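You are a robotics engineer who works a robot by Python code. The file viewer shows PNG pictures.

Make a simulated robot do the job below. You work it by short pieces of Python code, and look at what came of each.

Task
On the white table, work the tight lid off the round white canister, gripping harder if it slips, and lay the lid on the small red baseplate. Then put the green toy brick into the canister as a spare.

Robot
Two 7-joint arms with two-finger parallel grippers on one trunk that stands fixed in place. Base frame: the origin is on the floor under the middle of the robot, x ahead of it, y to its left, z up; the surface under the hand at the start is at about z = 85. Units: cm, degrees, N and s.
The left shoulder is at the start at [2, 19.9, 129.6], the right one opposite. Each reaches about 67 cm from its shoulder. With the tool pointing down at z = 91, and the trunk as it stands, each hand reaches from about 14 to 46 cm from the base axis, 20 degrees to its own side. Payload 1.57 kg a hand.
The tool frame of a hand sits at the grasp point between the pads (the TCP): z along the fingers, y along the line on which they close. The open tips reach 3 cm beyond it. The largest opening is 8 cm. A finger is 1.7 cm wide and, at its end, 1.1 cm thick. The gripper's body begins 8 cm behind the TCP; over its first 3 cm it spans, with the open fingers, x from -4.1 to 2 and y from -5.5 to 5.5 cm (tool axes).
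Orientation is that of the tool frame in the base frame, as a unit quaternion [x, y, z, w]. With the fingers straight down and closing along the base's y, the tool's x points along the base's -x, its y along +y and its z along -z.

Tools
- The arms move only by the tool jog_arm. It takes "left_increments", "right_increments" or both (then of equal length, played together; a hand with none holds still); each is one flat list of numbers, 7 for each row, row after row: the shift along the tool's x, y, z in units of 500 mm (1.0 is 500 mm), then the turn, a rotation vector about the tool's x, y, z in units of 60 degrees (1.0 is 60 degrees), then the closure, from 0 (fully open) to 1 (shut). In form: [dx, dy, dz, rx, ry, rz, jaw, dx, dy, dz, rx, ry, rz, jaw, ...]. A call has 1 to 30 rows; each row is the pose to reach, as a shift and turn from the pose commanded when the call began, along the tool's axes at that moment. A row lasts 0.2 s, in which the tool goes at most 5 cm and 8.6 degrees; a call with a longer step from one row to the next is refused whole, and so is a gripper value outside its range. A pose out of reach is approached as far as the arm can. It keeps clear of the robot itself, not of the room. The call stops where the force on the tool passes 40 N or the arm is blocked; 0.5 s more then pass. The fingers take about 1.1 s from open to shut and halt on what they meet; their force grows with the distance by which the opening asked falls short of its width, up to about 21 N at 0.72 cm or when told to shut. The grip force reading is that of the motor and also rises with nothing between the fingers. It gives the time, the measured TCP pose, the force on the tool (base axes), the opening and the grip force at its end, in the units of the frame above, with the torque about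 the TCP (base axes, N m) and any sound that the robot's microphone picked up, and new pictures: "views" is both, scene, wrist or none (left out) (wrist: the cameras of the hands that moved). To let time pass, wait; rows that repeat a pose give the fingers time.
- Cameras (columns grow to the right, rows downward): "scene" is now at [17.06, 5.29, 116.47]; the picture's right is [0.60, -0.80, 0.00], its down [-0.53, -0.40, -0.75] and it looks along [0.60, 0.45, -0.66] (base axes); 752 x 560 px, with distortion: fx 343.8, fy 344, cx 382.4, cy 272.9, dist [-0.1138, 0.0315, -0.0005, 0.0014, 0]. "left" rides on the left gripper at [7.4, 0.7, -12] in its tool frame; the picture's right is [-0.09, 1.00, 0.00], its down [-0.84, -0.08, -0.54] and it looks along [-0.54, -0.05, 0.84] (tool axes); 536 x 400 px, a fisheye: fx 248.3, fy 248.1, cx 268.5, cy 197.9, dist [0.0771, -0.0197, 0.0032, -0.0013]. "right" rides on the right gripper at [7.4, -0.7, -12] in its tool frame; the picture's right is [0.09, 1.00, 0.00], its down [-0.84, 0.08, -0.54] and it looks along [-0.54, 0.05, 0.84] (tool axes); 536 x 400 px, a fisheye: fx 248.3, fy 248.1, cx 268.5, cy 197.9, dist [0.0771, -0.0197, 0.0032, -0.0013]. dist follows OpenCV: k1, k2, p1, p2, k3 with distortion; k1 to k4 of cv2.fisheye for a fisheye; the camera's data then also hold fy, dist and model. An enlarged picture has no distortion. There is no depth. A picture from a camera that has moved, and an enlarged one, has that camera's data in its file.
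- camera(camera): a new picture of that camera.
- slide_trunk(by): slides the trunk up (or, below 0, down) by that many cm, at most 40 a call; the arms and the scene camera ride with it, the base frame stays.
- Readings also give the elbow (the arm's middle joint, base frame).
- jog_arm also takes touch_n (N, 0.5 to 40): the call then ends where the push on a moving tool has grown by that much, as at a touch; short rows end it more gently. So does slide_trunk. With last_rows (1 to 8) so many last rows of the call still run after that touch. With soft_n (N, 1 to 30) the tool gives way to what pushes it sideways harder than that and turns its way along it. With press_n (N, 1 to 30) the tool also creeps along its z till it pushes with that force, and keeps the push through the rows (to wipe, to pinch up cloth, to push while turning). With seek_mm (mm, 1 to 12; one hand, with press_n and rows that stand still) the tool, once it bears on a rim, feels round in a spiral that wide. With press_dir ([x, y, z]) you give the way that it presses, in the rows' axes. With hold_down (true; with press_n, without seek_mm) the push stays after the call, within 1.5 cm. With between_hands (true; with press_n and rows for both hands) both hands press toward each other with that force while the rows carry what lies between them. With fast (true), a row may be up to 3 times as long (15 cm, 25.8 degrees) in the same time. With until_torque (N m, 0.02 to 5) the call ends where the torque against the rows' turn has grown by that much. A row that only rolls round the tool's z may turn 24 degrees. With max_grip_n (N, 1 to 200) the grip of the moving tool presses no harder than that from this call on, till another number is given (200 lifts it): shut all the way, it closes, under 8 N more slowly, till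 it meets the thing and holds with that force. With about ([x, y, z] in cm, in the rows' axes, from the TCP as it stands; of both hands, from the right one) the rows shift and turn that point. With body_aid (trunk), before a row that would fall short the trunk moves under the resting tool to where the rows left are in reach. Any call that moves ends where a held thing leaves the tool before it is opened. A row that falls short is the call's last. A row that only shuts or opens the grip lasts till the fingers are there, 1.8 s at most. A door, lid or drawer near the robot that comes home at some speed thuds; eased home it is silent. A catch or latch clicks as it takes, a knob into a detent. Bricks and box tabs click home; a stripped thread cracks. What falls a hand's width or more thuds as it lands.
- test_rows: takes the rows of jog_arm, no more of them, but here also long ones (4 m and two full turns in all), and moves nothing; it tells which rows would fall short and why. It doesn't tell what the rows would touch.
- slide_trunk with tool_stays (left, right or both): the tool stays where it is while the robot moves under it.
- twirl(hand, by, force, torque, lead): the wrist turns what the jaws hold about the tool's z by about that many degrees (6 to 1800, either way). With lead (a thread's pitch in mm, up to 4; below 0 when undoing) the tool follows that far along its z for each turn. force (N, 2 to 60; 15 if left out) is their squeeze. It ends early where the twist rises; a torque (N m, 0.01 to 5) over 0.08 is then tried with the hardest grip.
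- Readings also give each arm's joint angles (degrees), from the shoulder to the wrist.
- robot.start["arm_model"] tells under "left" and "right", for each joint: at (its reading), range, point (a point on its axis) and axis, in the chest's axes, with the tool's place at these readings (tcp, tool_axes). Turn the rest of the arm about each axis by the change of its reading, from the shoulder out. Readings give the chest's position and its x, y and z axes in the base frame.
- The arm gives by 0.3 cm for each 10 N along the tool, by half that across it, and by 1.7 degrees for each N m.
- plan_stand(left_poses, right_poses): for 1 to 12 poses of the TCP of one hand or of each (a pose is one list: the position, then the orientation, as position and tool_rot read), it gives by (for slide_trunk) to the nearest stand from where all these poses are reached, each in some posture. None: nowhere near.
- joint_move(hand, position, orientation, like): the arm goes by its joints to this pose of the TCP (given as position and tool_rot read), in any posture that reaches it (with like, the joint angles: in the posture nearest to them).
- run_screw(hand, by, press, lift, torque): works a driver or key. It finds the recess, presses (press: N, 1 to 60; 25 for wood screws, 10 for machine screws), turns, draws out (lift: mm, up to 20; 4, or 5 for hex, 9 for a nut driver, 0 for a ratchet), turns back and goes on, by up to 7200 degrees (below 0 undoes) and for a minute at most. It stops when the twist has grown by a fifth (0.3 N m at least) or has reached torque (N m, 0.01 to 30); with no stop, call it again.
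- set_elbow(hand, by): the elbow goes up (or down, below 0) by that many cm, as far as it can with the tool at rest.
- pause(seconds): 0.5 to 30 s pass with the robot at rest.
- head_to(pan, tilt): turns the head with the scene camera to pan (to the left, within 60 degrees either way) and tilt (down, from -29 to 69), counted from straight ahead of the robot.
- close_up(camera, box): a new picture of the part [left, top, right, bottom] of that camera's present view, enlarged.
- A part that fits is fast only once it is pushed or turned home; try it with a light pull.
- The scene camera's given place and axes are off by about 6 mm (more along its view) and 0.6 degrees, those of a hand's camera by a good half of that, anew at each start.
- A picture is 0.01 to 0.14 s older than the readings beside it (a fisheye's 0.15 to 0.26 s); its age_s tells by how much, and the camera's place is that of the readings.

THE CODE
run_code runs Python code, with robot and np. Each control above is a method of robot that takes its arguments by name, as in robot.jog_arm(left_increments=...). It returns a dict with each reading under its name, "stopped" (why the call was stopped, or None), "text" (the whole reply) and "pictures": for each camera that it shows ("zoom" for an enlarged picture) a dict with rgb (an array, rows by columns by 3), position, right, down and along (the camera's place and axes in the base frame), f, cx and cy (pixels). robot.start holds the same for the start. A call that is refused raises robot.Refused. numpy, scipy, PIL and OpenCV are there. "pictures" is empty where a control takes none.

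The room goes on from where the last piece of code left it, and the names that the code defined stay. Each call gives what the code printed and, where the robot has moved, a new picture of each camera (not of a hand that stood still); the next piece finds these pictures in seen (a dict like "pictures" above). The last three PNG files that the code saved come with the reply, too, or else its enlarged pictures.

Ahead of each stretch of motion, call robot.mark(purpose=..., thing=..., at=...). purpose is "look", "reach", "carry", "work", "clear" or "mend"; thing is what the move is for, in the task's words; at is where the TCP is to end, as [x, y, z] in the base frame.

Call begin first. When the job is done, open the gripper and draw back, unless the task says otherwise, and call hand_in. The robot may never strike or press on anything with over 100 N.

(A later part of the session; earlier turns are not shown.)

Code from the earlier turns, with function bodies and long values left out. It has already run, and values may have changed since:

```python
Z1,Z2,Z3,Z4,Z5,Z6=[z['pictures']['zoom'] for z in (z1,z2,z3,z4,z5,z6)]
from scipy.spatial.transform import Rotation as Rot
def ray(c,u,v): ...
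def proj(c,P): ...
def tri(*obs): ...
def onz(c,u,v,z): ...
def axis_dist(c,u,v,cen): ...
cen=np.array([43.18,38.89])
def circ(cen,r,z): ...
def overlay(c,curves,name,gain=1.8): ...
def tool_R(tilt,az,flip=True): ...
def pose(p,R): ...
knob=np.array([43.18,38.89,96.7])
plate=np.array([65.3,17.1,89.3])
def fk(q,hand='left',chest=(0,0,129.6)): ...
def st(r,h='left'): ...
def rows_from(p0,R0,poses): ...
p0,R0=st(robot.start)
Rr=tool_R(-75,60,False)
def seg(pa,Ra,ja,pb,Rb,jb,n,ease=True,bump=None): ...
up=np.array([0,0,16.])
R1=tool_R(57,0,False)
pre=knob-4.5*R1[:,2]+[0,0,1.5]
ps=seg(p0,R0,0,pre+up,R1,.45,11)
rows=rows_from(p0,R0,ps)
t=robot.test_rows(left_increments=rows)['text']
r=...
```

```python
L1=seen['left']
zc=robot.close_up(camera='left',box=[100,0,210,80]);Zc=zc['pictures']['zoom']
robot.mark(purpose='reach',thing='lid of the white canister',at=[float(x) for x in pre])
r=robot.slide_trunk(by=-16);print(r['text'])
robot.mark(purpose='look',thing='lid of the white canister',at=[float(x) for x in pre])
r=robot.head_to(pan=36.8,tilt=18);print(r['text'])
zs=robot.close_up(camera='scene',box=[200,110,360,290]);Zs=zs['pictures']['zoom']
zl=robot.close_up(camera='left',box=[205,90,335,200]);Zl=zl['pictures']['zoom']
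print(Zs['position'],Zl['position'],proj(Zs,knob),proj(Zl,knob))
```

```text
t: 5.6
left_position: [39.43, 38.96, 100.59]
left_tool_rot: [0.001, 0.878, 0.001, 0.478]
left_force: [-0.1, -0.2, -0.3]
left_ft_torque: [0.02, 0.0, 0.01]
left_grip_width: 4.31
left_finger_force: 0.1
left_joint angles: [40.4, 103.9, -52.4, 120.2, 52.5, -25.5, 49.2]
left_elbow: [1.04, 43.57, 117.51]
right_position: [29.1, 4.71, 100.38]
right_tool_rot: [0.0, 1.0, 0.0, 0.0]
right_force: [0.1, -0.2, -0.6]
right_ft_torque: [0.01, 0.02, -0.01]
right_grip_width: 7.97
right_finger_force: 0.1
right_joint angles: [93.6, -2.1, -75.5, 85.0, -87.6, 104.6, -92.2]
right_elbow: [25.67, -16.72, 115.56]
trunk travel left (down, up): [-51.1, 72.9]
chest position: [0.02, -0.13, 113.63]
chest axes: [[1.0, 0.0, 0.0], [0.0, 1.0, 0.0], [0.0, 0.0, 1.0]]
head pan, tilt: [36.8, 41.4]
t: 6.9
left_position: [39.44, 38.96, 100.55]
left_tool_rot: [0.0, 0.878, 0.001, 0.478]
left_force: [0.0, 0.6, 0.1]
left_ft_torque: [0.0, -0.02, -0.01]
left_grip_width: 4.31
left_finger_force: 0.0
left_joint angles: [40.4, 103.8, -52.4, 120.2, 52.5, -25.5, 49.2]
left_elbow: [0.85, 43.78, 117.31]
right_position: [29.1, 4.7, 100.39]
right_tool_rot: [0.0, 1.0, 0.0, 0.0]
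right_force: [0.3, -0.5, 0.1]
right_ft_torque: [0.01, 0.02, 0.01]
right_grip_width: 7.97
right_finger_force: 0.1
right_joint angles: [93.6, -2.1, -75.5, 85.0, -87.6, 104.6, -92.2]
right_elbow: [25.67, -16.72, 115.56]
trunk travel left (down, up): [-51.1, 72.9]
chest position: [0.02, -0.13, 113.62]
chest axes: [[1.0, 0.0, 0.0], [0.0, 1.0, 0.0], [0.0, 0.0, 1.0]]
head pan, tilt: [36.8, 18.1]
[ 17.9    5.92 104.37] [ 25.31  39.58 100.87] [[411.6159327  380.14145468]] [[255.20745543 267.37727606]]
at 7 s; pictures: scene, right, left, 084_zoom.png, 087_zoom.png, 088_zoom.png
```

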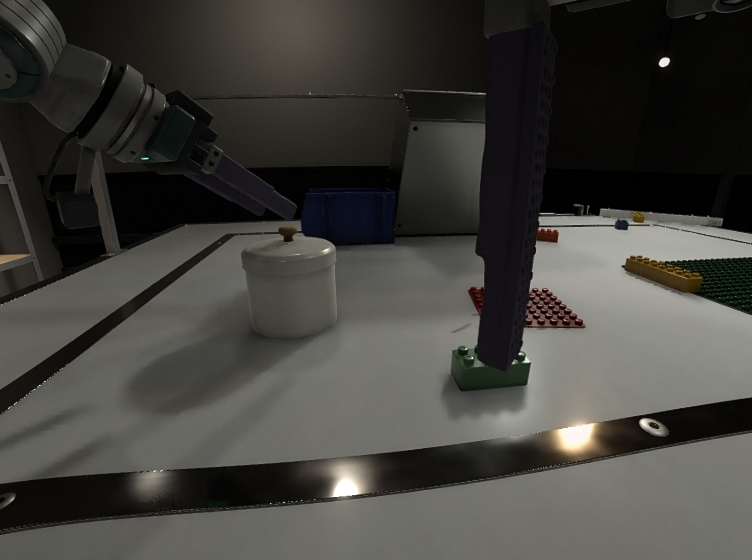

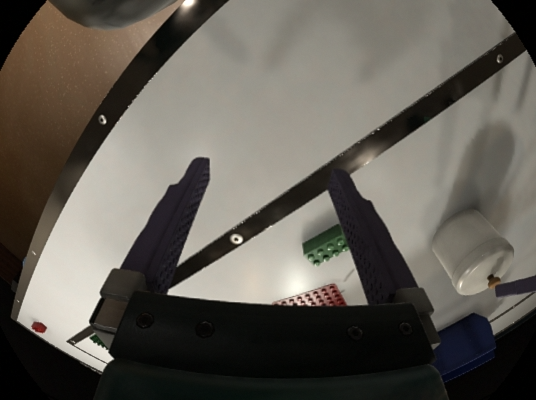

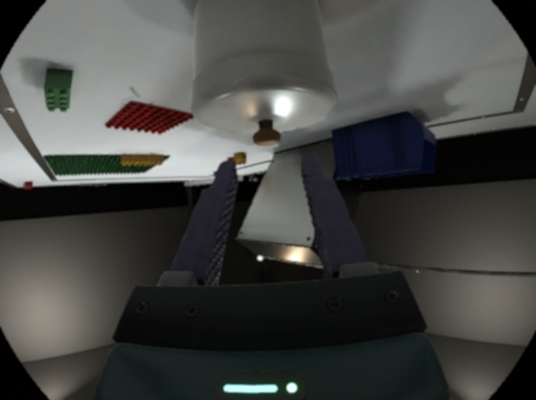

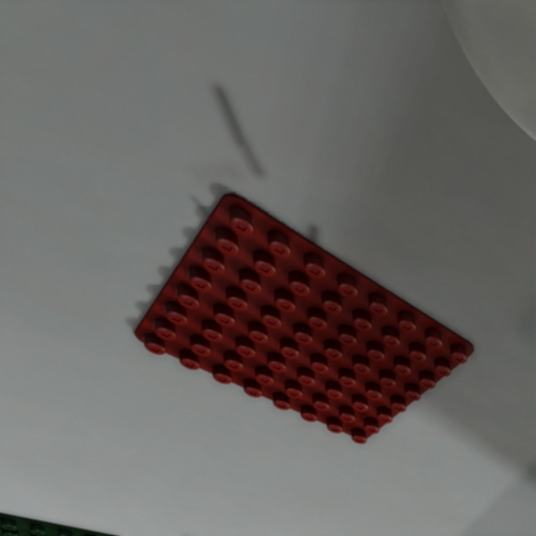

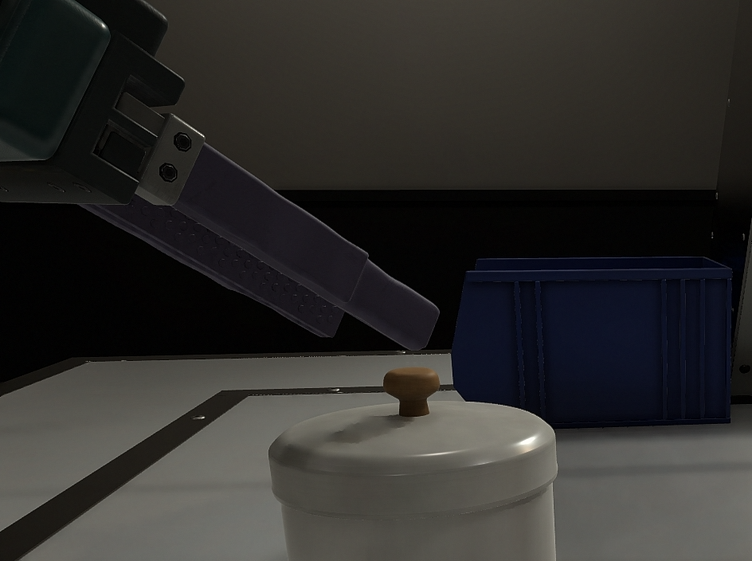

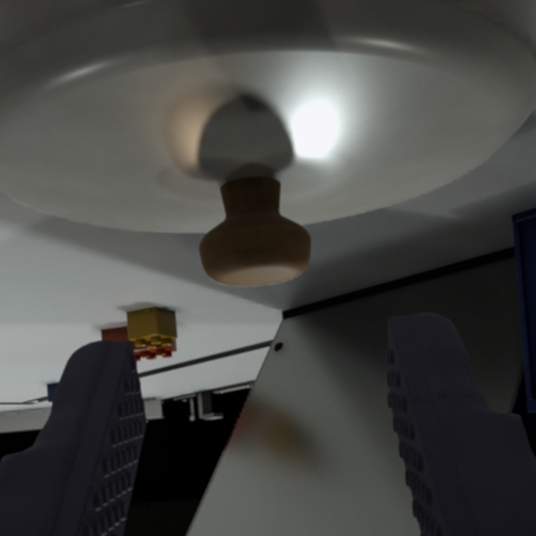

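```python
p,R=st(r);w=r['left_grip_width']/2
for nm,l in [('R low',[.75,-w,3]),('R up',[-.75,-w,3]),('L low',[.75,w,3]),('L up',[-.75,w,3])]:
    P_=p+R@np.array(l);print(nm,P_.round(2),proj(Zs,P_).round(0),proj(Zl,P_).round(0))
print('tipR low',tri((Zs,423,349),(Zl,131,342)))
print('tipL low',tri((Zs,335,337),(Zl,389,318)))
print('knob',tri((Zs,411.5,379),(Zl,255.5,252)))
print('knob left only',tri((Z3,270,368),(Zl,255.5,252)))
print('knob scene only',tri((Z1,347,118),(Zs,411.5,379)))
print('neck base',tri((Zs,414,413),(Zl,250.5,185)))
zz=robot.close_up(camera='scene',box=[245,190,325,250]);Zz=zz['pictures']['zoom']
cv=[]
for sy in (-1,1):
    loc=[[x,sy*w,3] for x in np.linspace(-.85,.85,60)]+[[sx*.85,sy*w,z] for sx in (-1,1) for z in np.linspace(0,3,80)]
    cv.append((p+np.array(loc)@R.T,'yellow'))
cv.append((circ(cen,1.07,96.7),'cyan'));cv.append((circ(cen,.58,95.4),'cyan'))
overlay(Zz,cv,'a.png',2.2);overlay(Zl,cv,'b.png',2.2)
# hand camera housing extents
print([axis_dist(seen['scene'],*q,np.array([24.2,39.6])) for q in [(62,229),(98,224),(55,195),(93,192)]])
```

```text
R low [41.55 36.81 98.29] [[408. 351.]] [[136. 349.]]
R up [42.37 36.81 99.55] [[423. 314.]] [[150. 425.]]
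L low [41.55 41.12 98.3 ] [[338. 340.]] [[388. 327.]]
L up [42.36 41.12 99.56] [[353. 305.]] [[390. 406.]]
tipR low (array([42.08, 36.64, 98.19]), [0.11, 0.11])
tipL low (array([41.42, 41.14, 98.29]), [0.13, 0.13])
knob (array([43.17, 38.92, 96.58]), [0.16, 0.16])
knob left only (array([42.99, 38.91, 96.46]), [0.02, 0.02])
knob scene only (array([43.17, 38.83, 96.76]), [0.03, 0.03])
neck base (array([43.15, 38.93, 95.26]), [0.1, 0.1])
[(1.94, 100.11), (-0.43, 100.17), (1.81, 102.66), (-0.58, 102.69)]
at 7 s; pictures: a.png, b.png
```

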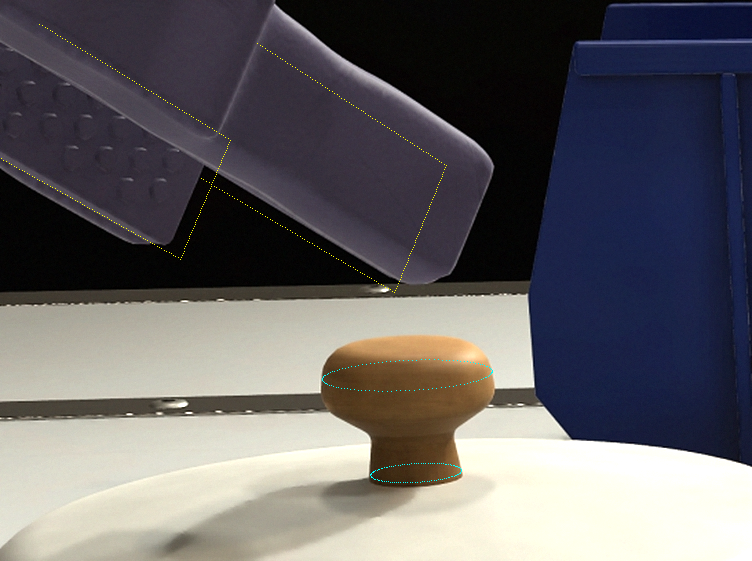

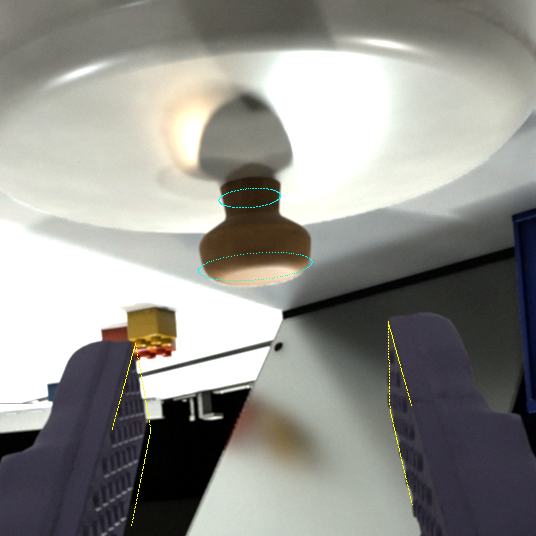

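```python
p,R=st(r)
g=np.array([41.55,38.92,97.78])
robot.mark(purpose='reach',thing='lid of the white canister',at=[float(x) for x in g])
r=robot.jog_arm(left_increments=rows_from(p,R,seg(p,R,.45,g,R,.55,5)));print(r['text'])
zz=robot.close_up(camera='scene',box=[245,190,325,250]);Zz=zz['pictures']['zoom']
zl=robot.close_up(camera='left',box=[205,100,335,210])
```

```text
t: 8.3
left_position: [41.48, 38.77, 97.71]
left_tool_rot: [0.0, 0.878, 0.0, 0.478]
left_force: [0.1, -0.1, 0.4]
left_ft_torque: [0.0, 0.0, 0.02]
left_grip_width: 3.62
left_finger_force: 0.1
left_joint angles: [39.5, 95.8, -53.6, 114.6, 46.5, -26.2, 50.1]
left_elbow: [2.86, 43.8, 114.94]
right_position: [29.1, 4.7, 100.38]
right_tool_rot: [0.0, 1.0, 0.0, 0.0]
right_force: [-0.5, 0.6, 0.1]
right_ft_torque: [-0.01, -0.01, 0.0]
right_grip_width: 7.97
right_finger_force: 0.1
right_joint angles: [93.6, -2.1, -75.5, 85.0, -87.6, 104.6, -92.1]
right_elbow: [25.67, -16.72, 115.56]
left joints allow a turn about the tool's z of: [180.0, -120.0]
trunk travel left (down, up): [-51.1, 72.9]
chest position: [0.02, -0.13, 113.62]
chest axes: [[1.0, 0.0, 0.0], [0.0, 1.0, -0.0001], [0.0, 0.0001, 1.0]]
head pan, tilt: [36.8, 18.1]
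at 8 s; pictures: scene, left, 092_zoom.png, 093_zoom.png
```

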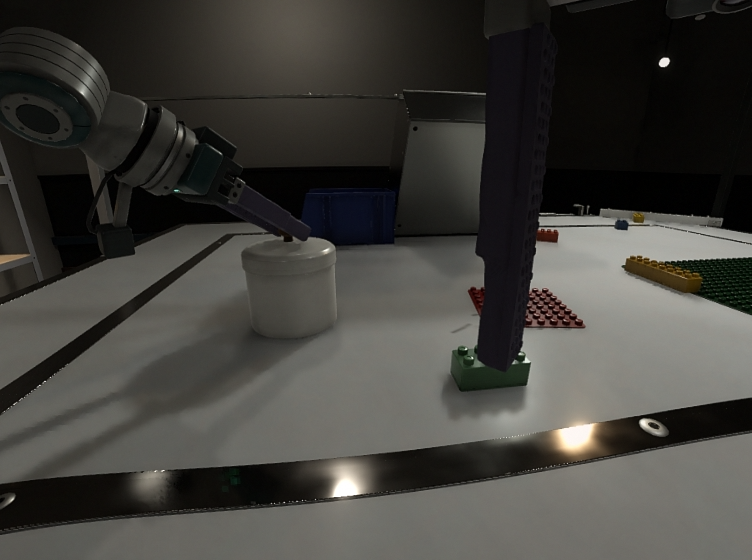

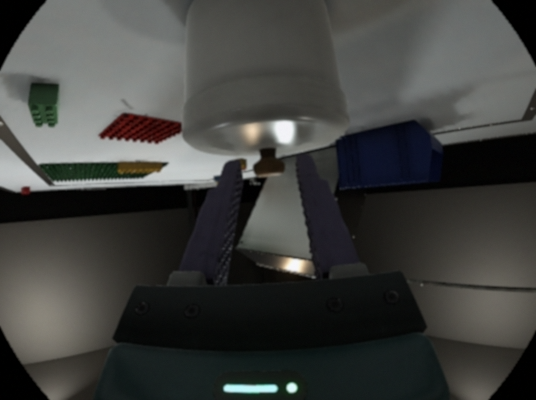

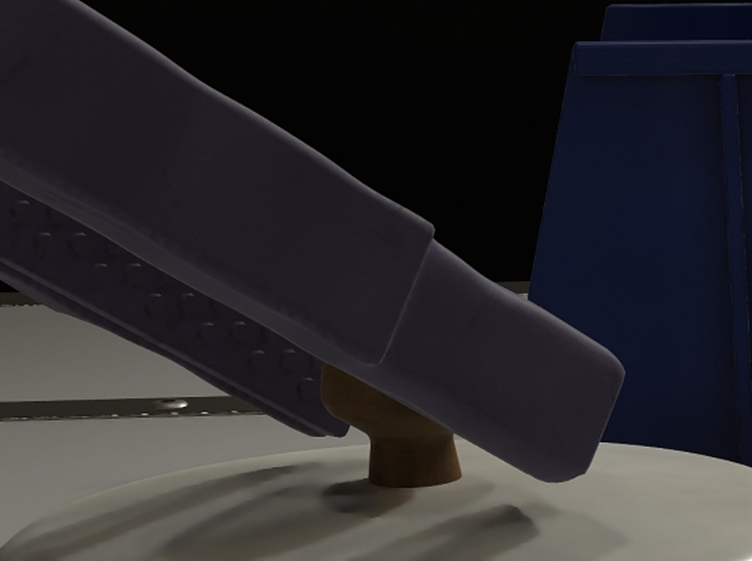

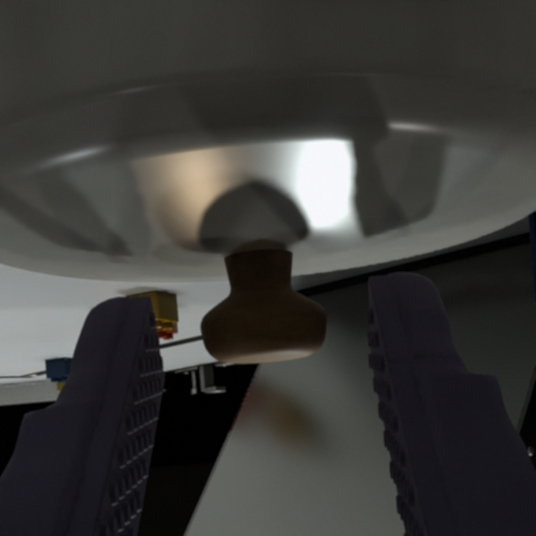

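```python
base0=robot.close_up(camera='scene',box=[220,215,360,345])['pictures']['zoom']
p,R=st(r)
d=np.array([0.12,0,-0.15])
r=robot.jog_arm(left_increments=rows_from(p,R,[(p+d,R,.6),(p+d,R,1),(p+d,R,1),(p+d,R,1)]))
def brief(r):print({k:r[k] for k in r if k.startswith('left') and 'joint' not in k or k in('stopped','t') or 'sound' in k or 'heard' in k})
brief(r)
p,R=st(r);pg=p.copy()
robot.mark(purpose='work',thing='tight lid of the white canister',at=[float(x) for x in p+[0,0,4]])
ps=[(p+[0,0,h],R,1) for h in (.15,.3,.45,.6,.75,.75,.75)]
r=robot.jog_arm(left_increments=rows_from(p,R,ps),touch_n=25);print(r['text'])
base1=robot.close_up(camera='scene',box=[220,215,360,345])['pictures']['zoom']
zl=robot.close_up(camera='left',box=[205,100,335,210])
```

```text
{'stopped': None, 't': 9.5, 'left_position': [41.67, 38.91, 97.63], 'left_tool_rot': [0.0, 0.879, 0.001, 0.476], 'left_force': [0.4, 0.5, -0.2], 'left_mean force': [0.29, 0.35, -0.52], 'left_ft_torque': [0.0, 0.0, -0.01], 'left_grip_width': 2.02, 'left_finger_force': 20.9, 'left_elbow': [3.02, 43.63, 114.78]}
t: 11.1
left_position: [41.66, 38.79, 98.33]
left_tool_rot: [0.001, 0.879, 0.0, 0.476]
left_force: [-0.5, -0.5, 0.1]
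left_mean force: [-0.02, -0.31, -0.92]
left_ft_torque: [0.02, 0.04, 0.03]
left_grip_width: 2.02
left_finger_force: 21.4
left_joint angles: [39.7, 95.9, -52.4, 114.6, 48.9, -27.1, 48.1]
left_elbow: [2.87, 43.94, 115.08]
right_position: [29.09, 4.7, 100.37]
right_tool_rot: [0.0, 1.0, 0.0, 0.0]
right_force: [1.2, 1.3, -0.3]
right_mean force: [0.39, -0.42, 0.25]
right_ft_torque: [0.02, -0.02, 0.0]
right_grip_width: 7.97
right_finger_force: 0.0
right_joint angles: [93.6, -2.1, -75.5, 85.0, -87.6, 104.6, -92.1]
right_elbow: [25.67, -16.72, 115.56]
left joints allow a turn about the tool's z of: [180.0, -120.0]
trunk travel left (down, up): [-51.1, 72.9]
chest position: [0.02, -0.13, 113.62]
chest axes: [[1.0, 0.0, -0.0001], [0.0, 1.0, -0.0001], [0.0001, 0.0001, 1.0]]
head pan, tilt: [36.8, 18.1]
heard: pop
at 11 s; pictures: scene, left, 095_zoom.png, 098_zoom.png, 099_zoom.png
```

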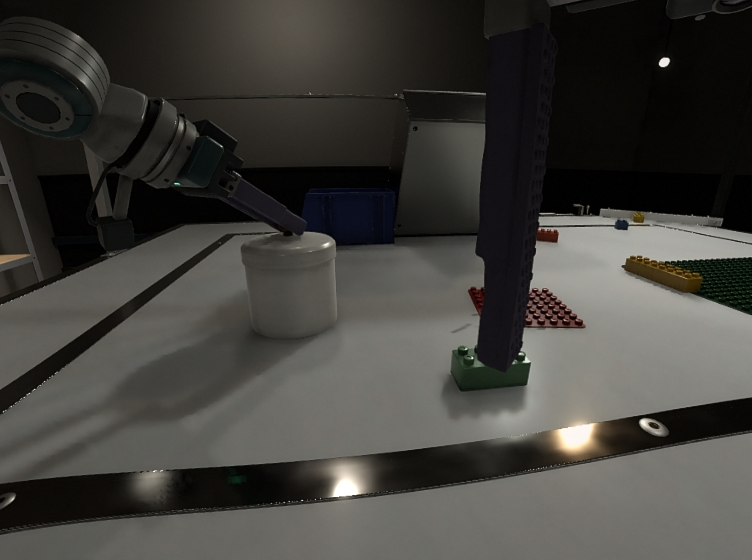

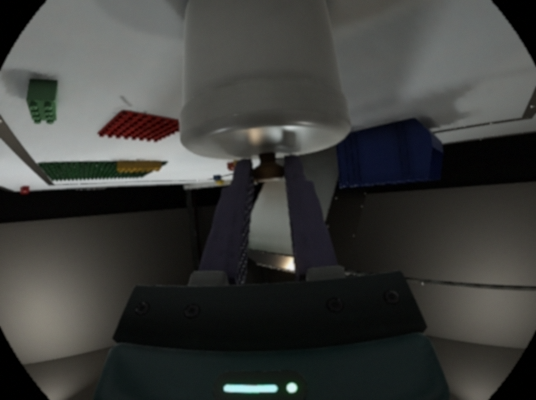

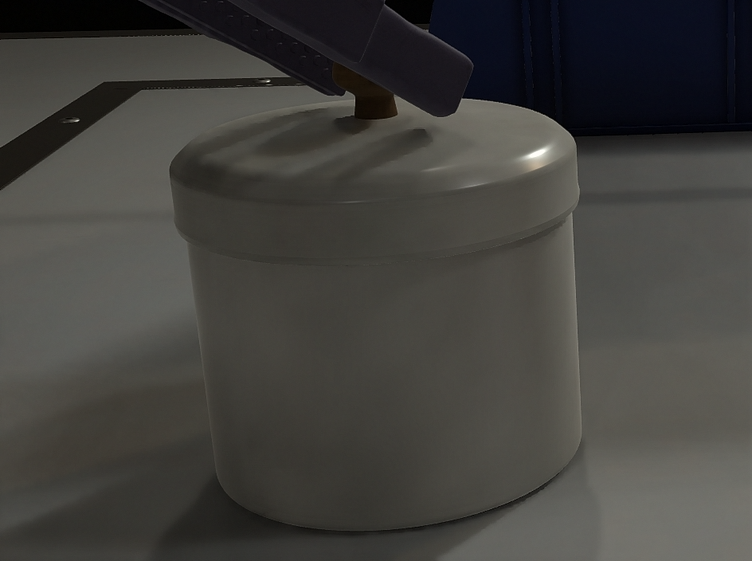

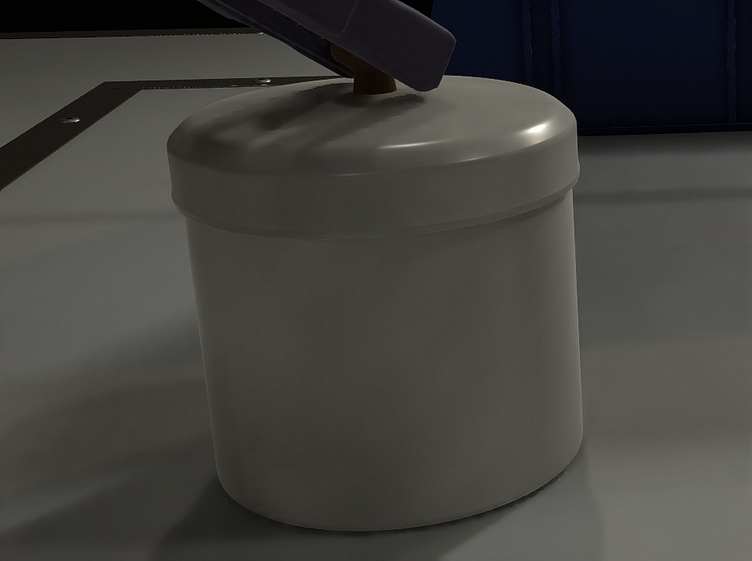

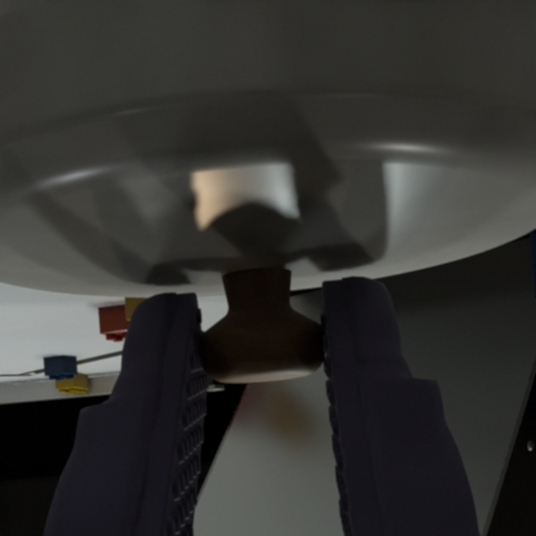

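```python
cs=[]
for a,b,c in [((307,229),(292,293),(241,226)),((593,238),(112,362),(155,349)),((518,91),(191,476),(359,438)),((275,82),(358,420),(459,357))]:
    t=tri((Z2,*a),(Z5,*b),(Zc,*c));cs.append(t[0]);print(t,onz(Zc,*c,85.6).round(2))
print(np.mean(cs,0))
p,R=st(r)
ps=[(p+[0,0,h],R,1) for h in (.3,.7,1.2,1.9,2.7,3.4,3.8)]
r=robot.jog_arm(left_increments=rows_from(p,R,ps));brief(r)
Zlid=robot.close_up(camera='scene',box=[210,180,370,345])['pictures']['zoom']
Zp=robot.close_up(camera='scene',box=[440,265,600,400])['pictures']['zoom']
Zlp=robot.close_up(camera='left',box=[20,40,200,150])['pictures']['zoom']
```

```text
(array([57.18, 18.68, 85.63]), [0.25, 0.25, 0.01]) [57.22 18.64 85.6 ]
(array([63.53,  9.18, 85.54]), [0.25, 0.24, 0.05]) [63.38  9.29 85.6 ]
(array([73.01, 15.36, 85.48]), [0.22, 0.28, 0.18]) [72.51 15.55 85.6 ]
(array([66.71, 24.83, 85.64]), [0.19, 0.27, 0.16]) [66.51 24.83 85.6 ]
[65.1075 17.0125 85.5725]
{'stopped': None, 't': 13.0, 'left_position': [41.68, 38.89, 102.14], 'left_tool_rot': [0.0, 0.879, 0.0, 0.476], 'left_force': [0.2, 0.3, -0.8], 'left_ft_torque': [-0.04, 0.0, -0.02], 'left_grip_width': 2.02, 'left_finger_force': 20.8, 'left_elbow': [2.33, 43.72, 115.72]}
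at 13 s; pictures: scene, left, 102_zoom.png, 103_zoom.png, 104_zoom.png
```

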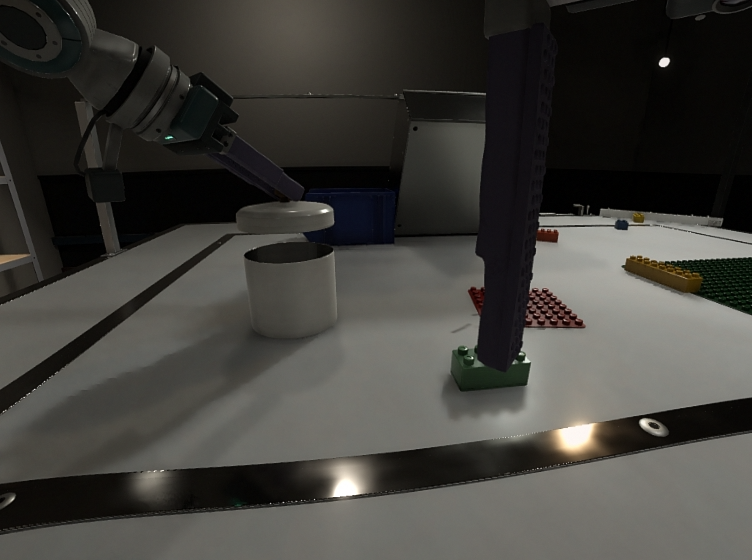

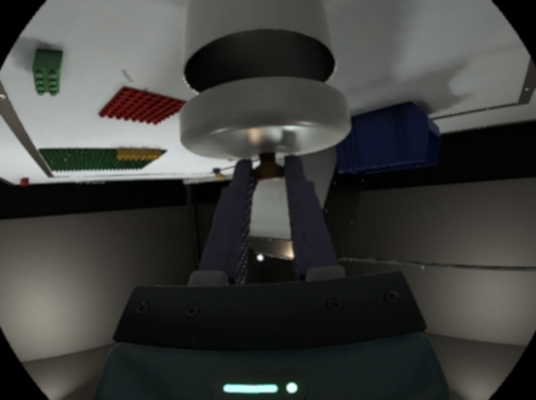

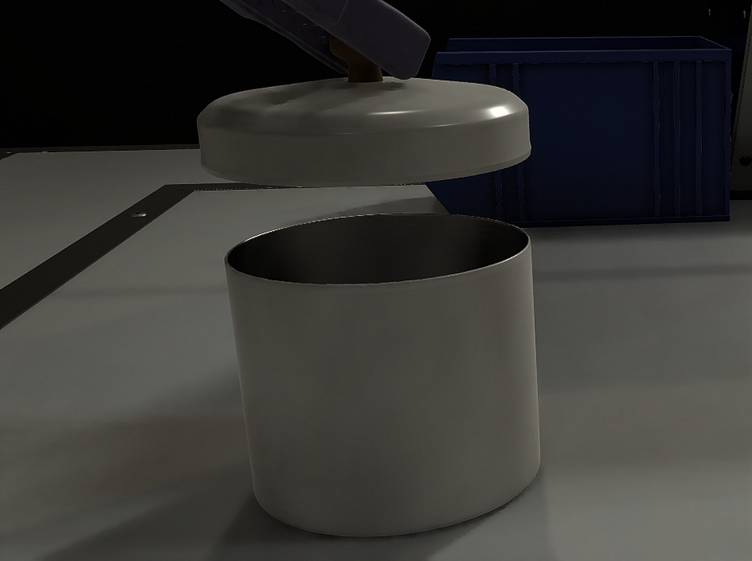

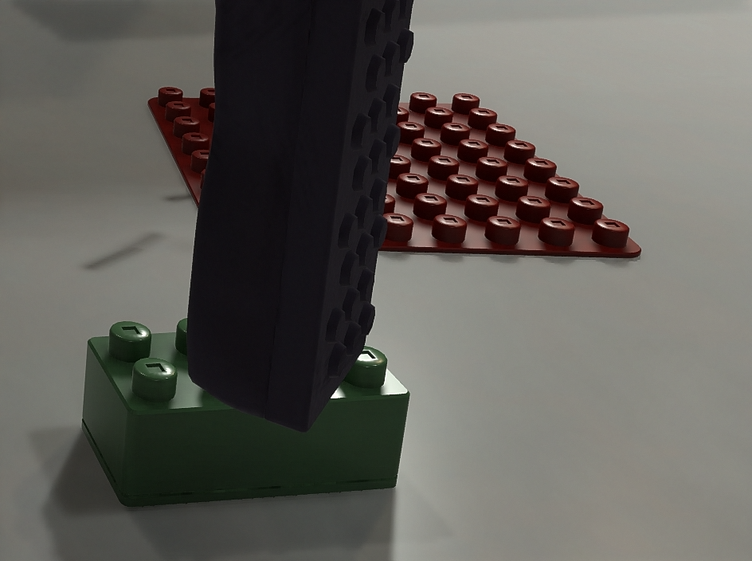

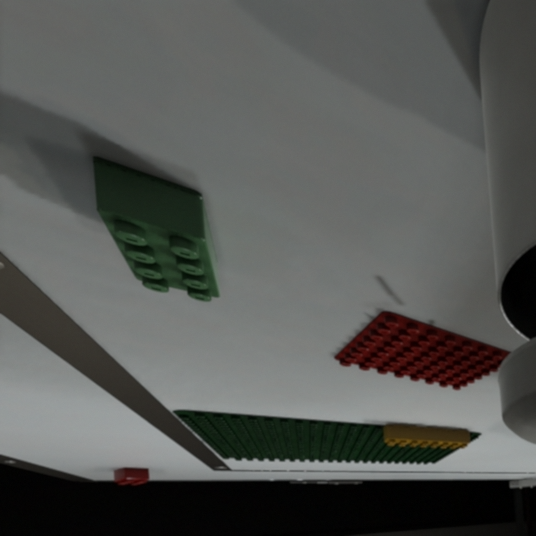

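```python
p,R=st(r)
R2=Rot.from_euler('z',-2.5,degrees=True).as_matrix()@R
tp=np.array([63.6,17.1,92.0])
n=14;ps=[]
for (q,Rq,j) in seg(p,R,1,tp,R2,1,n):
    s=(q[0]-p[0])/(tp[0]-p[0]);u=np.clip((s-.35)/.65,0,1)
    sxy=1-(1-s)**1.35
    qq=p+(tp-p)*sxy;qq[2]=p[2]+(tp[2]-p[2])*(u**1.6)
    ps.append((qq,Rq,1))
print(np.array([a[0] for a in ps]).round(1))
t=robot.test_rows(left_increments=rows_from(p,R,ps+[(tp-[0,0,2.2],R2,1)]))['text'];print(t)
if t.startswith('every'):
    robot.mark(purpose='carry',thing='lid to the small red baseplate',at=[63.6,17.1,90.6])
    r=robot.jog_arm(left_increments=rows_from(p,R,ps));print(r['text'])
    Zp2=robot.close_up(camera='scene',box=[440,230,600,350])['pictures']['zoom']
    Zlp2=robot.close_up(camera='left',box=[140,20,390,210])['pictures']['zoom']
```

```text
[[ 42.9  37.6 102.1]
 [ 44.6  36.  102.1]
 [ 46.4  34.1 102.1]
 [ 48.5  32.1 102.1]
 [ 50.7  29.9 102.1]
 [ 52.9  27.8 101.9]
 [ 55.   25.6 101.2]
 [ 57.   23.7 100.1]
 [ 58.8  21.9  98.8]
 [ 60.4  20.3  97.3]
 [ 61.7  19.   95.8]
 [ 62.6  18.1  94.4]
 [ 63.3  17.4  93.1]
 [ 63.6  17.1  92. ]]
every row is in reach
t: 16.1
left_position: [63.58, 17.15, 92.07]
left_tool_rot: [0.019, 0.878, -0.013, 0.478]
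left_force: [-0.3, -0.3, -0.4]
left_ft_torque: [0.01, 0.01, 0.03]
left_grip_width: 2.02
left_finger_force: 20.7
left_joint angles: [66.1, 12.3, -52.7, 38.3, 28.6, -35.5, 27.8]
left_elbow: [24.31, 22.93, 105.59]
right_position: [29.08, 4.7, 100.37]
right_tool_rot: [0.0, 1.0, 0.0, 0.0]
right_force: [-0.2, 0.7, 0.8]
right_ft_torque: [0.01, -0.02, 0.04]
right_grip_width: 7.97
right_finger_force: 0.0
right_joint angles: [93.6, -2.1, -75.6, 85.0, -87.6, 104.6, -92.1]
right_elbow: [25.67, -16.72, 115.56]
left joints allow a turn about the tool's z of: [250.0, -200.0]
trunk travel left (down, up): [-51.1, 72.9]
chest position: [0.01, -0.13, 113.62]
chest axes: [[1.0, 0.0, -0.0001], [0.0, 1.0, 0.0], [0.0001, 0.0, 1.0]]
head pan, tilt: [36.8, 18.1]
at 16 s; pictures: scene, left, 108_zoom.png, 109_zoom.png
```

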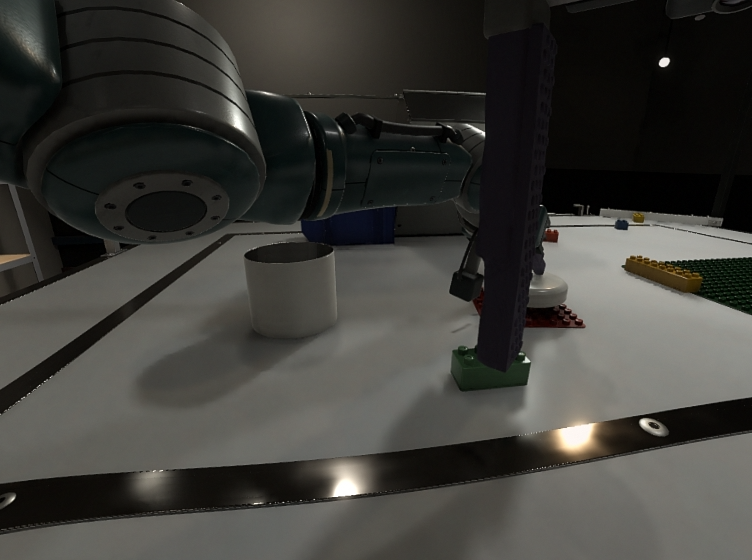

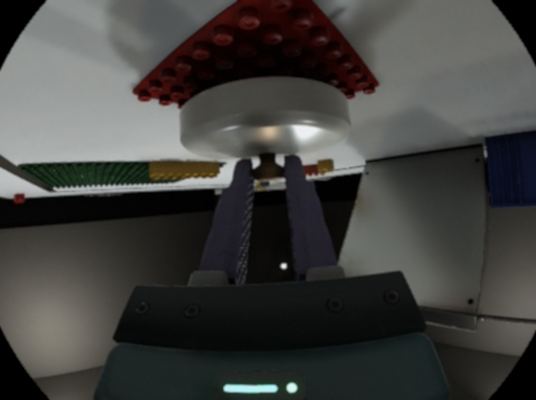

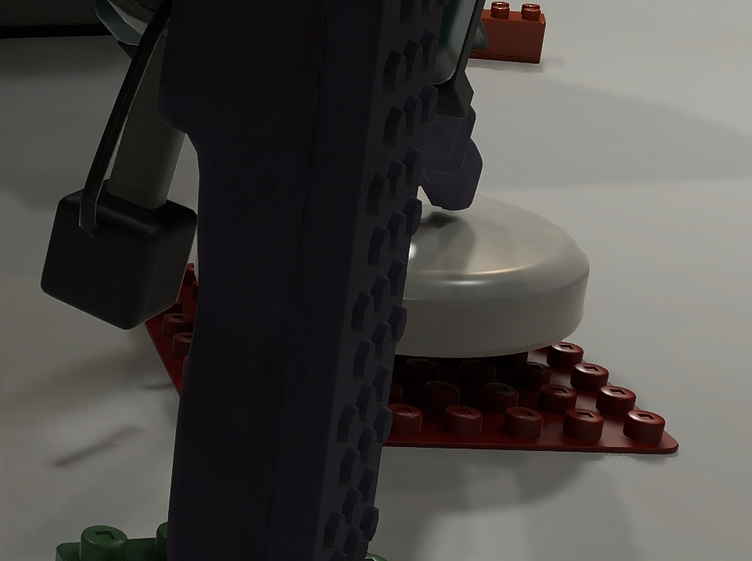

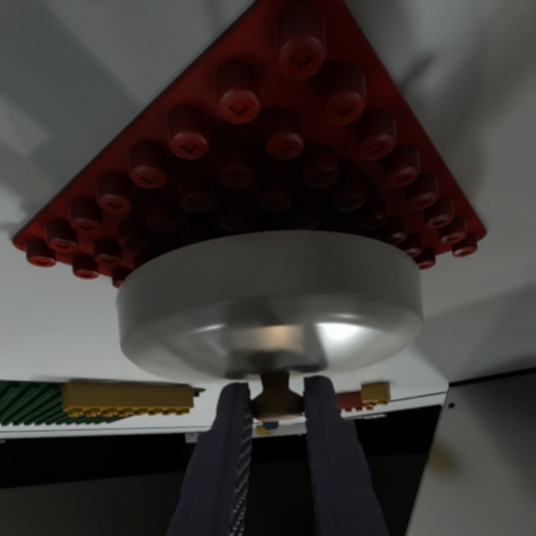

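```python
print(proj(Zlp2,np.array(cs)).round(0))
print([onz(Zlp2,*q,85.57).round(2) for q in [(301,58),(41,260),(465,250)]])
p,R=st(r)
ps=[(p-[0,0,h],R,1) for h in (.4,.8,1.05,1.2,1.35,1.5,1.65,1.8,1.95,2.1,2.25)]
r=robot.jog_arm(left_increments=rows_from(p,R,ps),touch_n=2.5);brief(r);print(r['text'][-200:])
Zp2=robot.close_up(camera='scene',box=[440,230,600,350])['pictures']['zoom']
Zlp2=robot.close_up(camera='left',box=[140,20,390,210])['pictures']['zoom']
```

```text
[[303.  65.]
 [ 41. 267.]
 [253. 326.]
 [466. 259.]]
[array([57.11, 18.66, 85.57]), array([62.99,  9.57, 85.57]), array([66.  , 24.56, 85.57])]
{'stopped': "stopped in row 7 (left hand): the force on the tool changed by as much as was asked; the commanded pose now lies on the row's line, as far along as the tool got", 't': 18.1, 'left_position': [63.66, 17.12, 90.61], 'left_tool_rot': [0.019, 0.878, -0.014, 0.478], 'left_force': [-0.3, -0.1, 0.1], 'left_ft_torque': [0.03, -0.01, -0.05], 'left_grip_width': 2.02, 'left_finger_force': 21.4, 'left_elbow': [24.26, 22.31, 105.02]}
0.0, 1.0]]
head pan, tilt: [36.8, 18.1]
stopped in row 7 (left hand): the force on the tool changed by as much as was asked; the commanded pose now lies on the row's line, as far along as the tool got
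at 18 s; pictures: scene, left, 112_zoom.png, 113_zoom.png
```

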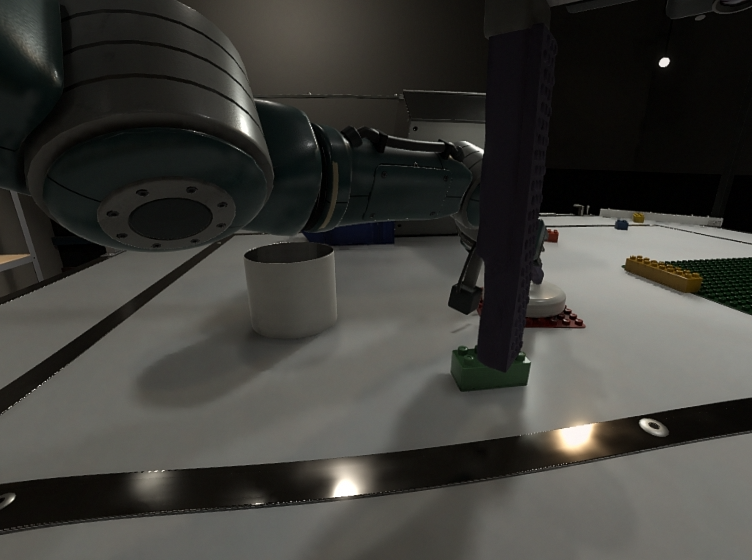

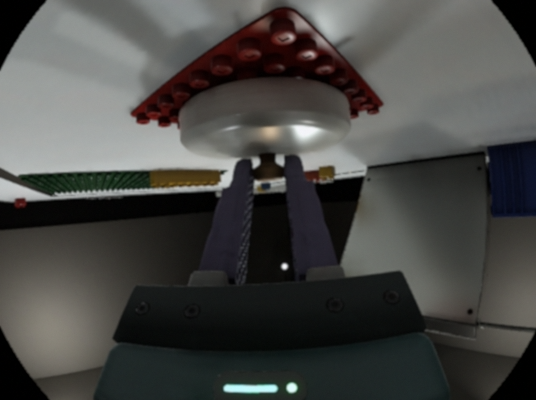

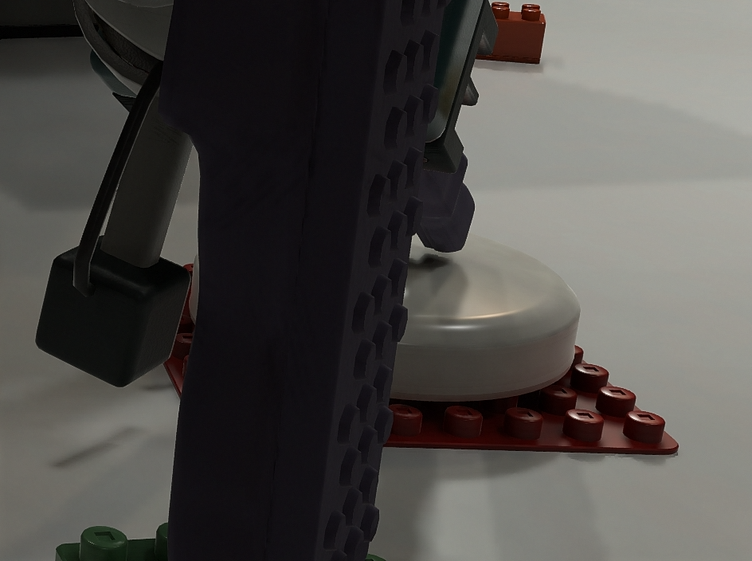

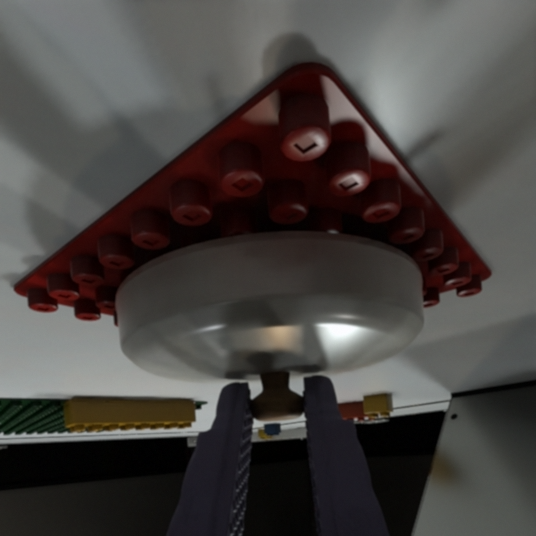

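```python
p,R=st(r);c=seen['left']
for q in [(298,155),(304,181),(314,182),(322,222),(336,265),(344,268),(347,280),(306,268),(285,156),(238,158),(218,194),(200,270),(190,273)]:
    o,d=ray(c,*q);o=R.T@(o-p);d=R.T@d;s=(1.0-o[0])/d[0];print(q,(o+s*d).round(2))
for a,b,c3 in [((216,411),(298,105),(131,240)),((203,377),(316,129),(184,253)),((365,400),(212,158),(156,288)),((347,365),(231,180),(200,298))]:
    print('brick',tri((Z2,*a),(Z5,*b),(Zlp,*c3)))
brick=np.array([46.58,14.82,86.0]);Rb=tool_R(7,-47.6,False)
gb=brick-2.35*Rb[:,2];preb=gb-5.5*Rb[:,2]
Rc=tool_R(7,-10,False);gc=np.array([43.6,38.8,86.2])-2.35*Rc[:,2]
pa=p+np.array([-1.5,0,3.2])
path=[(p,R,.55)]+seg(p,R,.55,pa,R,.5,3,False)+seg(pa,R,.5,preb,Rb,.3,13,bump=[0,0,2.0])
t=robot.test_rows(left_increments=rows_from(p,R,path+[(gb,Rb,.3),(gb+[0,0,12.5],Rb,1),(gc+[0,0,12.5],Rc,1),(gc,Rc,1)]))['text'];print(t)
print(gb,preb)
for q,Rq,j in path:print(q.round(1),(q+Rq@[7.4,.7,-12]).round(1),(q+Rq@[0,0,-21]).round(1))
```

```text
(298, 155) [1.   2.   2.15]
(304, 181) [ 1.    1.95 -1.24]
(314, 182) [ 1.    2.44 -1.42]
(322, 222) [ 1.    2.26 -4.65]
(336, 265) [ 1.    2.33 -6.94]
(344, 268) [ 1.    2.56 -7.11]
(347, 280) [ 1.    2.55 -7.6 ]
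(306, 268) [ 1.    1.34 -6.95]
(285, 156) [1.   1.18 2.16]
(238, 158) [ 1.   -1.85  2.51]
(218, 194) [ 1.   -2.42 -1.84]
(200, 270) [ 1.   -2.24 -6.79]
(190, 273) [ 1.   -2.58 -6.92]
brick (array([43.82, 15.83, 87.96]), [0.24, 0.22, 0.05])
brick (array([45.  , 16.94, 87.93]), [0.25, 0.26, 0.04])
brick (array([47.19, 12.27, 87.87]), [0.26, 0.25, 0.03])
brick (array([48.34, 13.4 , 87.91]), [0.26, 0.25, 0.04])
every row is in reach
[46.38688455 15.03148841 88.33248346] [45.9349122  15.52646128 93.79148729]
[63.7 17.1 90.6] [49.6 18.5 90.9] [ 46.  18. 102.]
[63.2 17.1 91.7] [49.1 18.5 92. ] [ 45.5  18.  103.1]
[62.7 17.1 92.7] [48.6 18.5 93. ] [ 45.   18.  104.1]
[62.2 17.1 93.8] [48.1 18.5 94.1] [ 44.5  18.  105.2]
[61.4 17.  94.2] [47.4 18.9 95. ] [ 44.3  18.3 106.2]
[60.4 16.9 94.6] [46.6 19.4 96.2] [ 44.   18.7 107.5]
[59.2 16.8 95. ] [45.7 20.  97.5] [ 43.7  19.1 109. ]
[57.8 16.7 95.4] [44.7 20.5 98.9] [ 43.4  19.4 110.4]
[56.4 16.6 95.6] [ 43.8  21.1 100.2] [ 43.3  19.6 111.8]
[54.8 16.4 95.8] [ 43.   21.6 101.5] [ 43.3  19.7 113. ]
[53.3 16.2 95.8] [ 42.3  22.  102.6] [ 43.3  19.6 114. ]
[51.7 16.1 95.6] [ 41.8  22.3 103.5] [ 43.5  19.4 114.6]
[50.3 16.  95.4] [ 41.4  22.5 104.1] [ 43.6  19.1 115. ]
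[48.9 15.8 95. ] [ 41.   22.6 104.5] [ 43.8  18.7 115.2]
[47.7 15.7 94.6] [ 40.8  22.6 104.7] [ 44.   18.2 115.1]
[46.7 15.6 94.1] [ 40.6  22.6 104.8] [ 44.1  17.8 114.9]
[45.9 15.5 93.8] [ 40.5  22.5 104.8] [ 44.2  17.4 114.6]
at 18 s; pictures: scene
```

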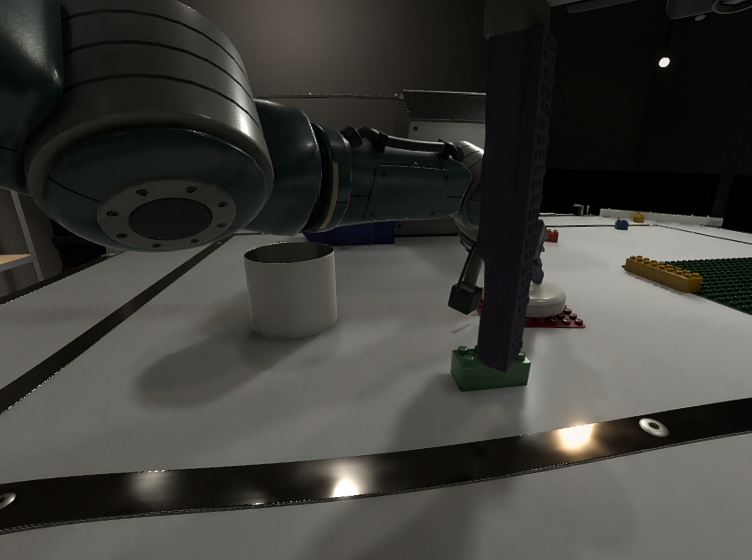

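```python
robot.mark(purpose='clear',thing='lid on the small red baseplate',at=[float(x) for x in pa])
r=robot.jog_arm(left_increments=rows_from(p,R,path[:4]));brief(r);print(r['text'][-80:])
if not r['stopped']:
    p,R=st(r)
    robot.mark(purpose='reach',thing='green toy brick',at=[float(x) for x in gb])
    r=robot.jog_arm(left_increments=rows_from(p,R,seg(p,R,.5,preb,Rb,.3,13,bump=[0,0,2.0])));print(r['text'])
    Zb1=robot.close_up(camera='left',box=[190,60,340,190])['pictures']['zoom']
    Zb2=robot.close_up(camera='scene',box=[430,265,600,400])['pictures']['zoom']
```

```text
{'stopped': None, 't': 20.0, 'left_position': [62.01, 17.1, 93.99], 'left_tool_rot': [0.02, 0.878, -0.013, 0.478], 'left_force': [0.1, -0.4, -0.2], 'left_ft_torque': [0.01, 0.04, 0.01], 'left_grip_width': 3.99, 'left_finger_force': 0.0, 'left_elbow': [23.58, 25.91, 104.59]}
[[1.0, 0.0, 0.0], [0.0, 1.0, 0.0], [0.0, 0.0, 1.0]]
head pan, tilt: [36.8, 18.1]
t: 23.2
left_position: [45.99, 15.37, 93.92]
left_tool_rot: [0.4, 0.915, -0.023, 0.056]
left_force: [0.6, 0.7, -0.9]
left_ft_torque: [-0.03, -0.01, -0.01]
left_grip_width: 5.64
left_finger_force: 0.0
left_joint angles: [76.2, 21.2, -56.8, 60.7, 65.8, -100.2, -15.1]
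left_elbow: [24.81, 26.41, 109.46]
right_position: [29.1, 4.7, 100.37]
right_tool_rot: [0.0, 1.0, 0.0, 0.0]
right_force: [-0.6, -0.1, -0.3]
right_ft_torque: [-0.01, -0.05, 0.01]
right_grip_width: 7.97
right_finger_force: 0.0
right_joint angles: [93.6, -2.1, -75.6, 85.0, -87.6, 104.6, -92.1]
right_elbow: [25.67, -16.72, 115.56]
left joints allow a turn about the tool's z of: [160.0, -200.0]
trunk travel left (down, up): [-51.1, 72.9]
chest position: [0.02, -0.13, 113.62]
chest axes: [[1.0, 0.0, 0.0], [0.0, 1.0, 0.0], [0.0, 0.0, 1.0]]
head pan, tilt: [36.8, 18.1]
at 23 s; pictures: scene, left, 119_zoom.png, 120_zoom.png
```

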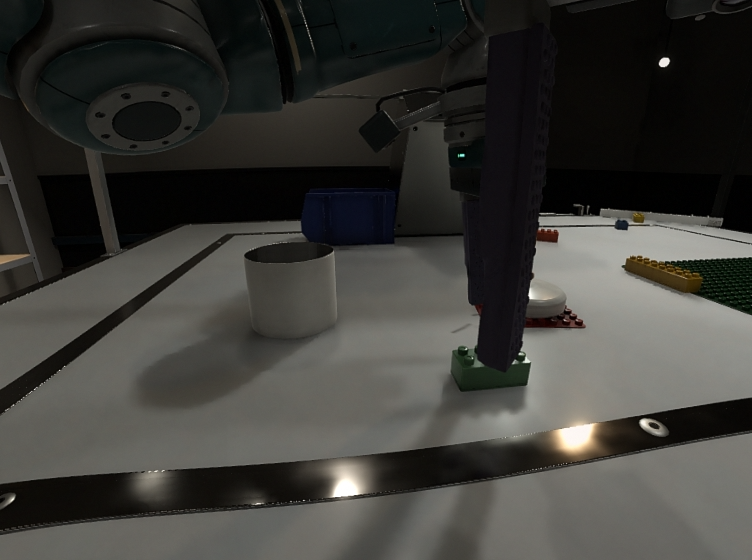

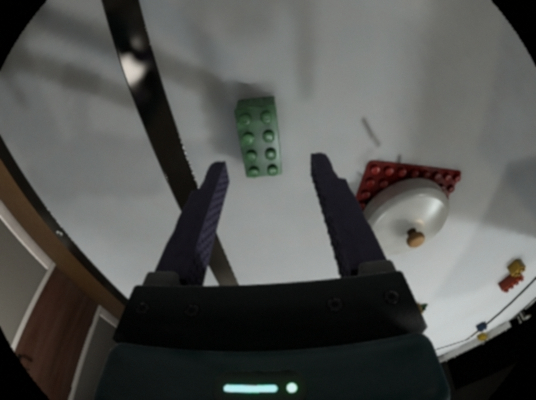

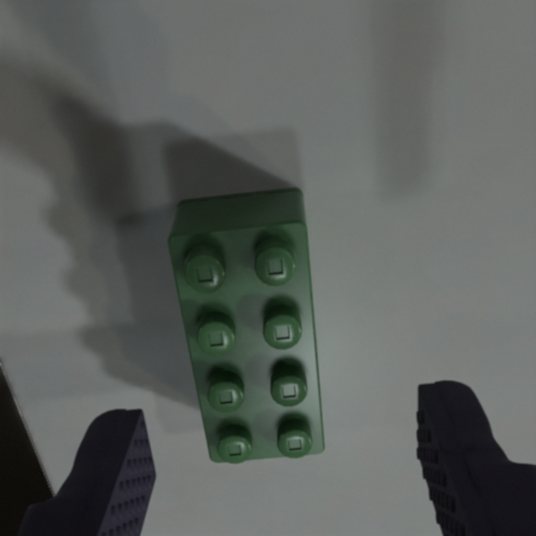

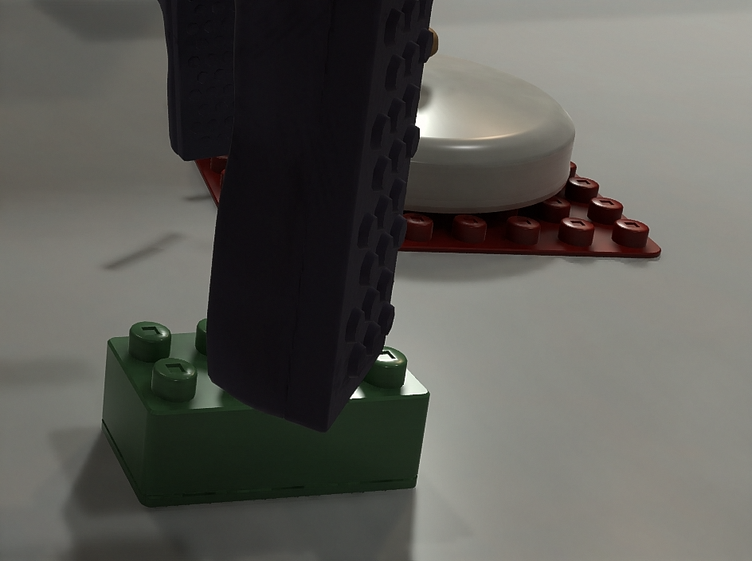

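```python
bs=[]
for a,b,c3,c4 in [((216,411),(298,105),(131,240),(205,275)),((203,377),(316,129),(184,253),(275,268)),((365,400),(212,158),(156,288),(236,450)),((347,365),(231,180),(200,298),(295,444))]:
    t=tri((Z2,*a),(Z5,*b),(Zlp,*c3),(Zb1,*c4));bs.append(t[0]);print(t,tri((Zlp,*c3),(Zb1,*c4)))
bs=np.array(bs);print(bs.mean(0));dv=bs[2]+bs[3]-bs[0]-bs[1];print(np.degrees(np.arctan2(dv[1],dv[0])))
print('bottom corners',tri((Zb2,146,506),(Zb1,179,200),(Z2,187,493)),tri((Zb2,102,431),(Zb1,302,187),(Z2,167,432)))
print('top corners',tri((Zb2,150,411),(Zb1,168,238),(Z2,193,444)),tri((Zb2,108,338),(Zb1,306,224),(Z2,173,376)))
```

```text
(array([43.77, 15.85, 87.98]), [0.25, 0.21, 0.08, 0.12]) (array([43.66, 16.01, 88.15]), [0.04, 0.04])
(array([44.93, 16.95, 87.96]), [0.26, 0.27, 0.05, 0.13]) (array([44.82, 17.05, 88.07]), [0.06, 0.06])
(array([47.13, 12.31, 87.85]), [0.28, 0.24, 0.08, 0.2]) (array([46.88, 12.65, 88.12]), [0.03, 0.03])
(array([48.25, 13.44, 87.9 ]), [0.28, 0.26, 0.08, 0.21]) (array([47.98, 13.74, 88.16]), [0.06, 0.06])
[46.02   14.6375 87.9225]
-46.54364959249113
bottom corners (array([42.76, 15.75, 84.63]), [0.14, 0.16, 0.03]) (array([45.01, 17.83, 84.44]), [0.1, 0.12, 0.07])
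top corners (array([42.7 , 15.76, 87.14]), [0.09, 0.06, 0.03]) (array([45.  , 17.86, 87.12]), [0.08, 0.08, 0.01])
at 23 s; pictures: none, as the robot has not moved
```

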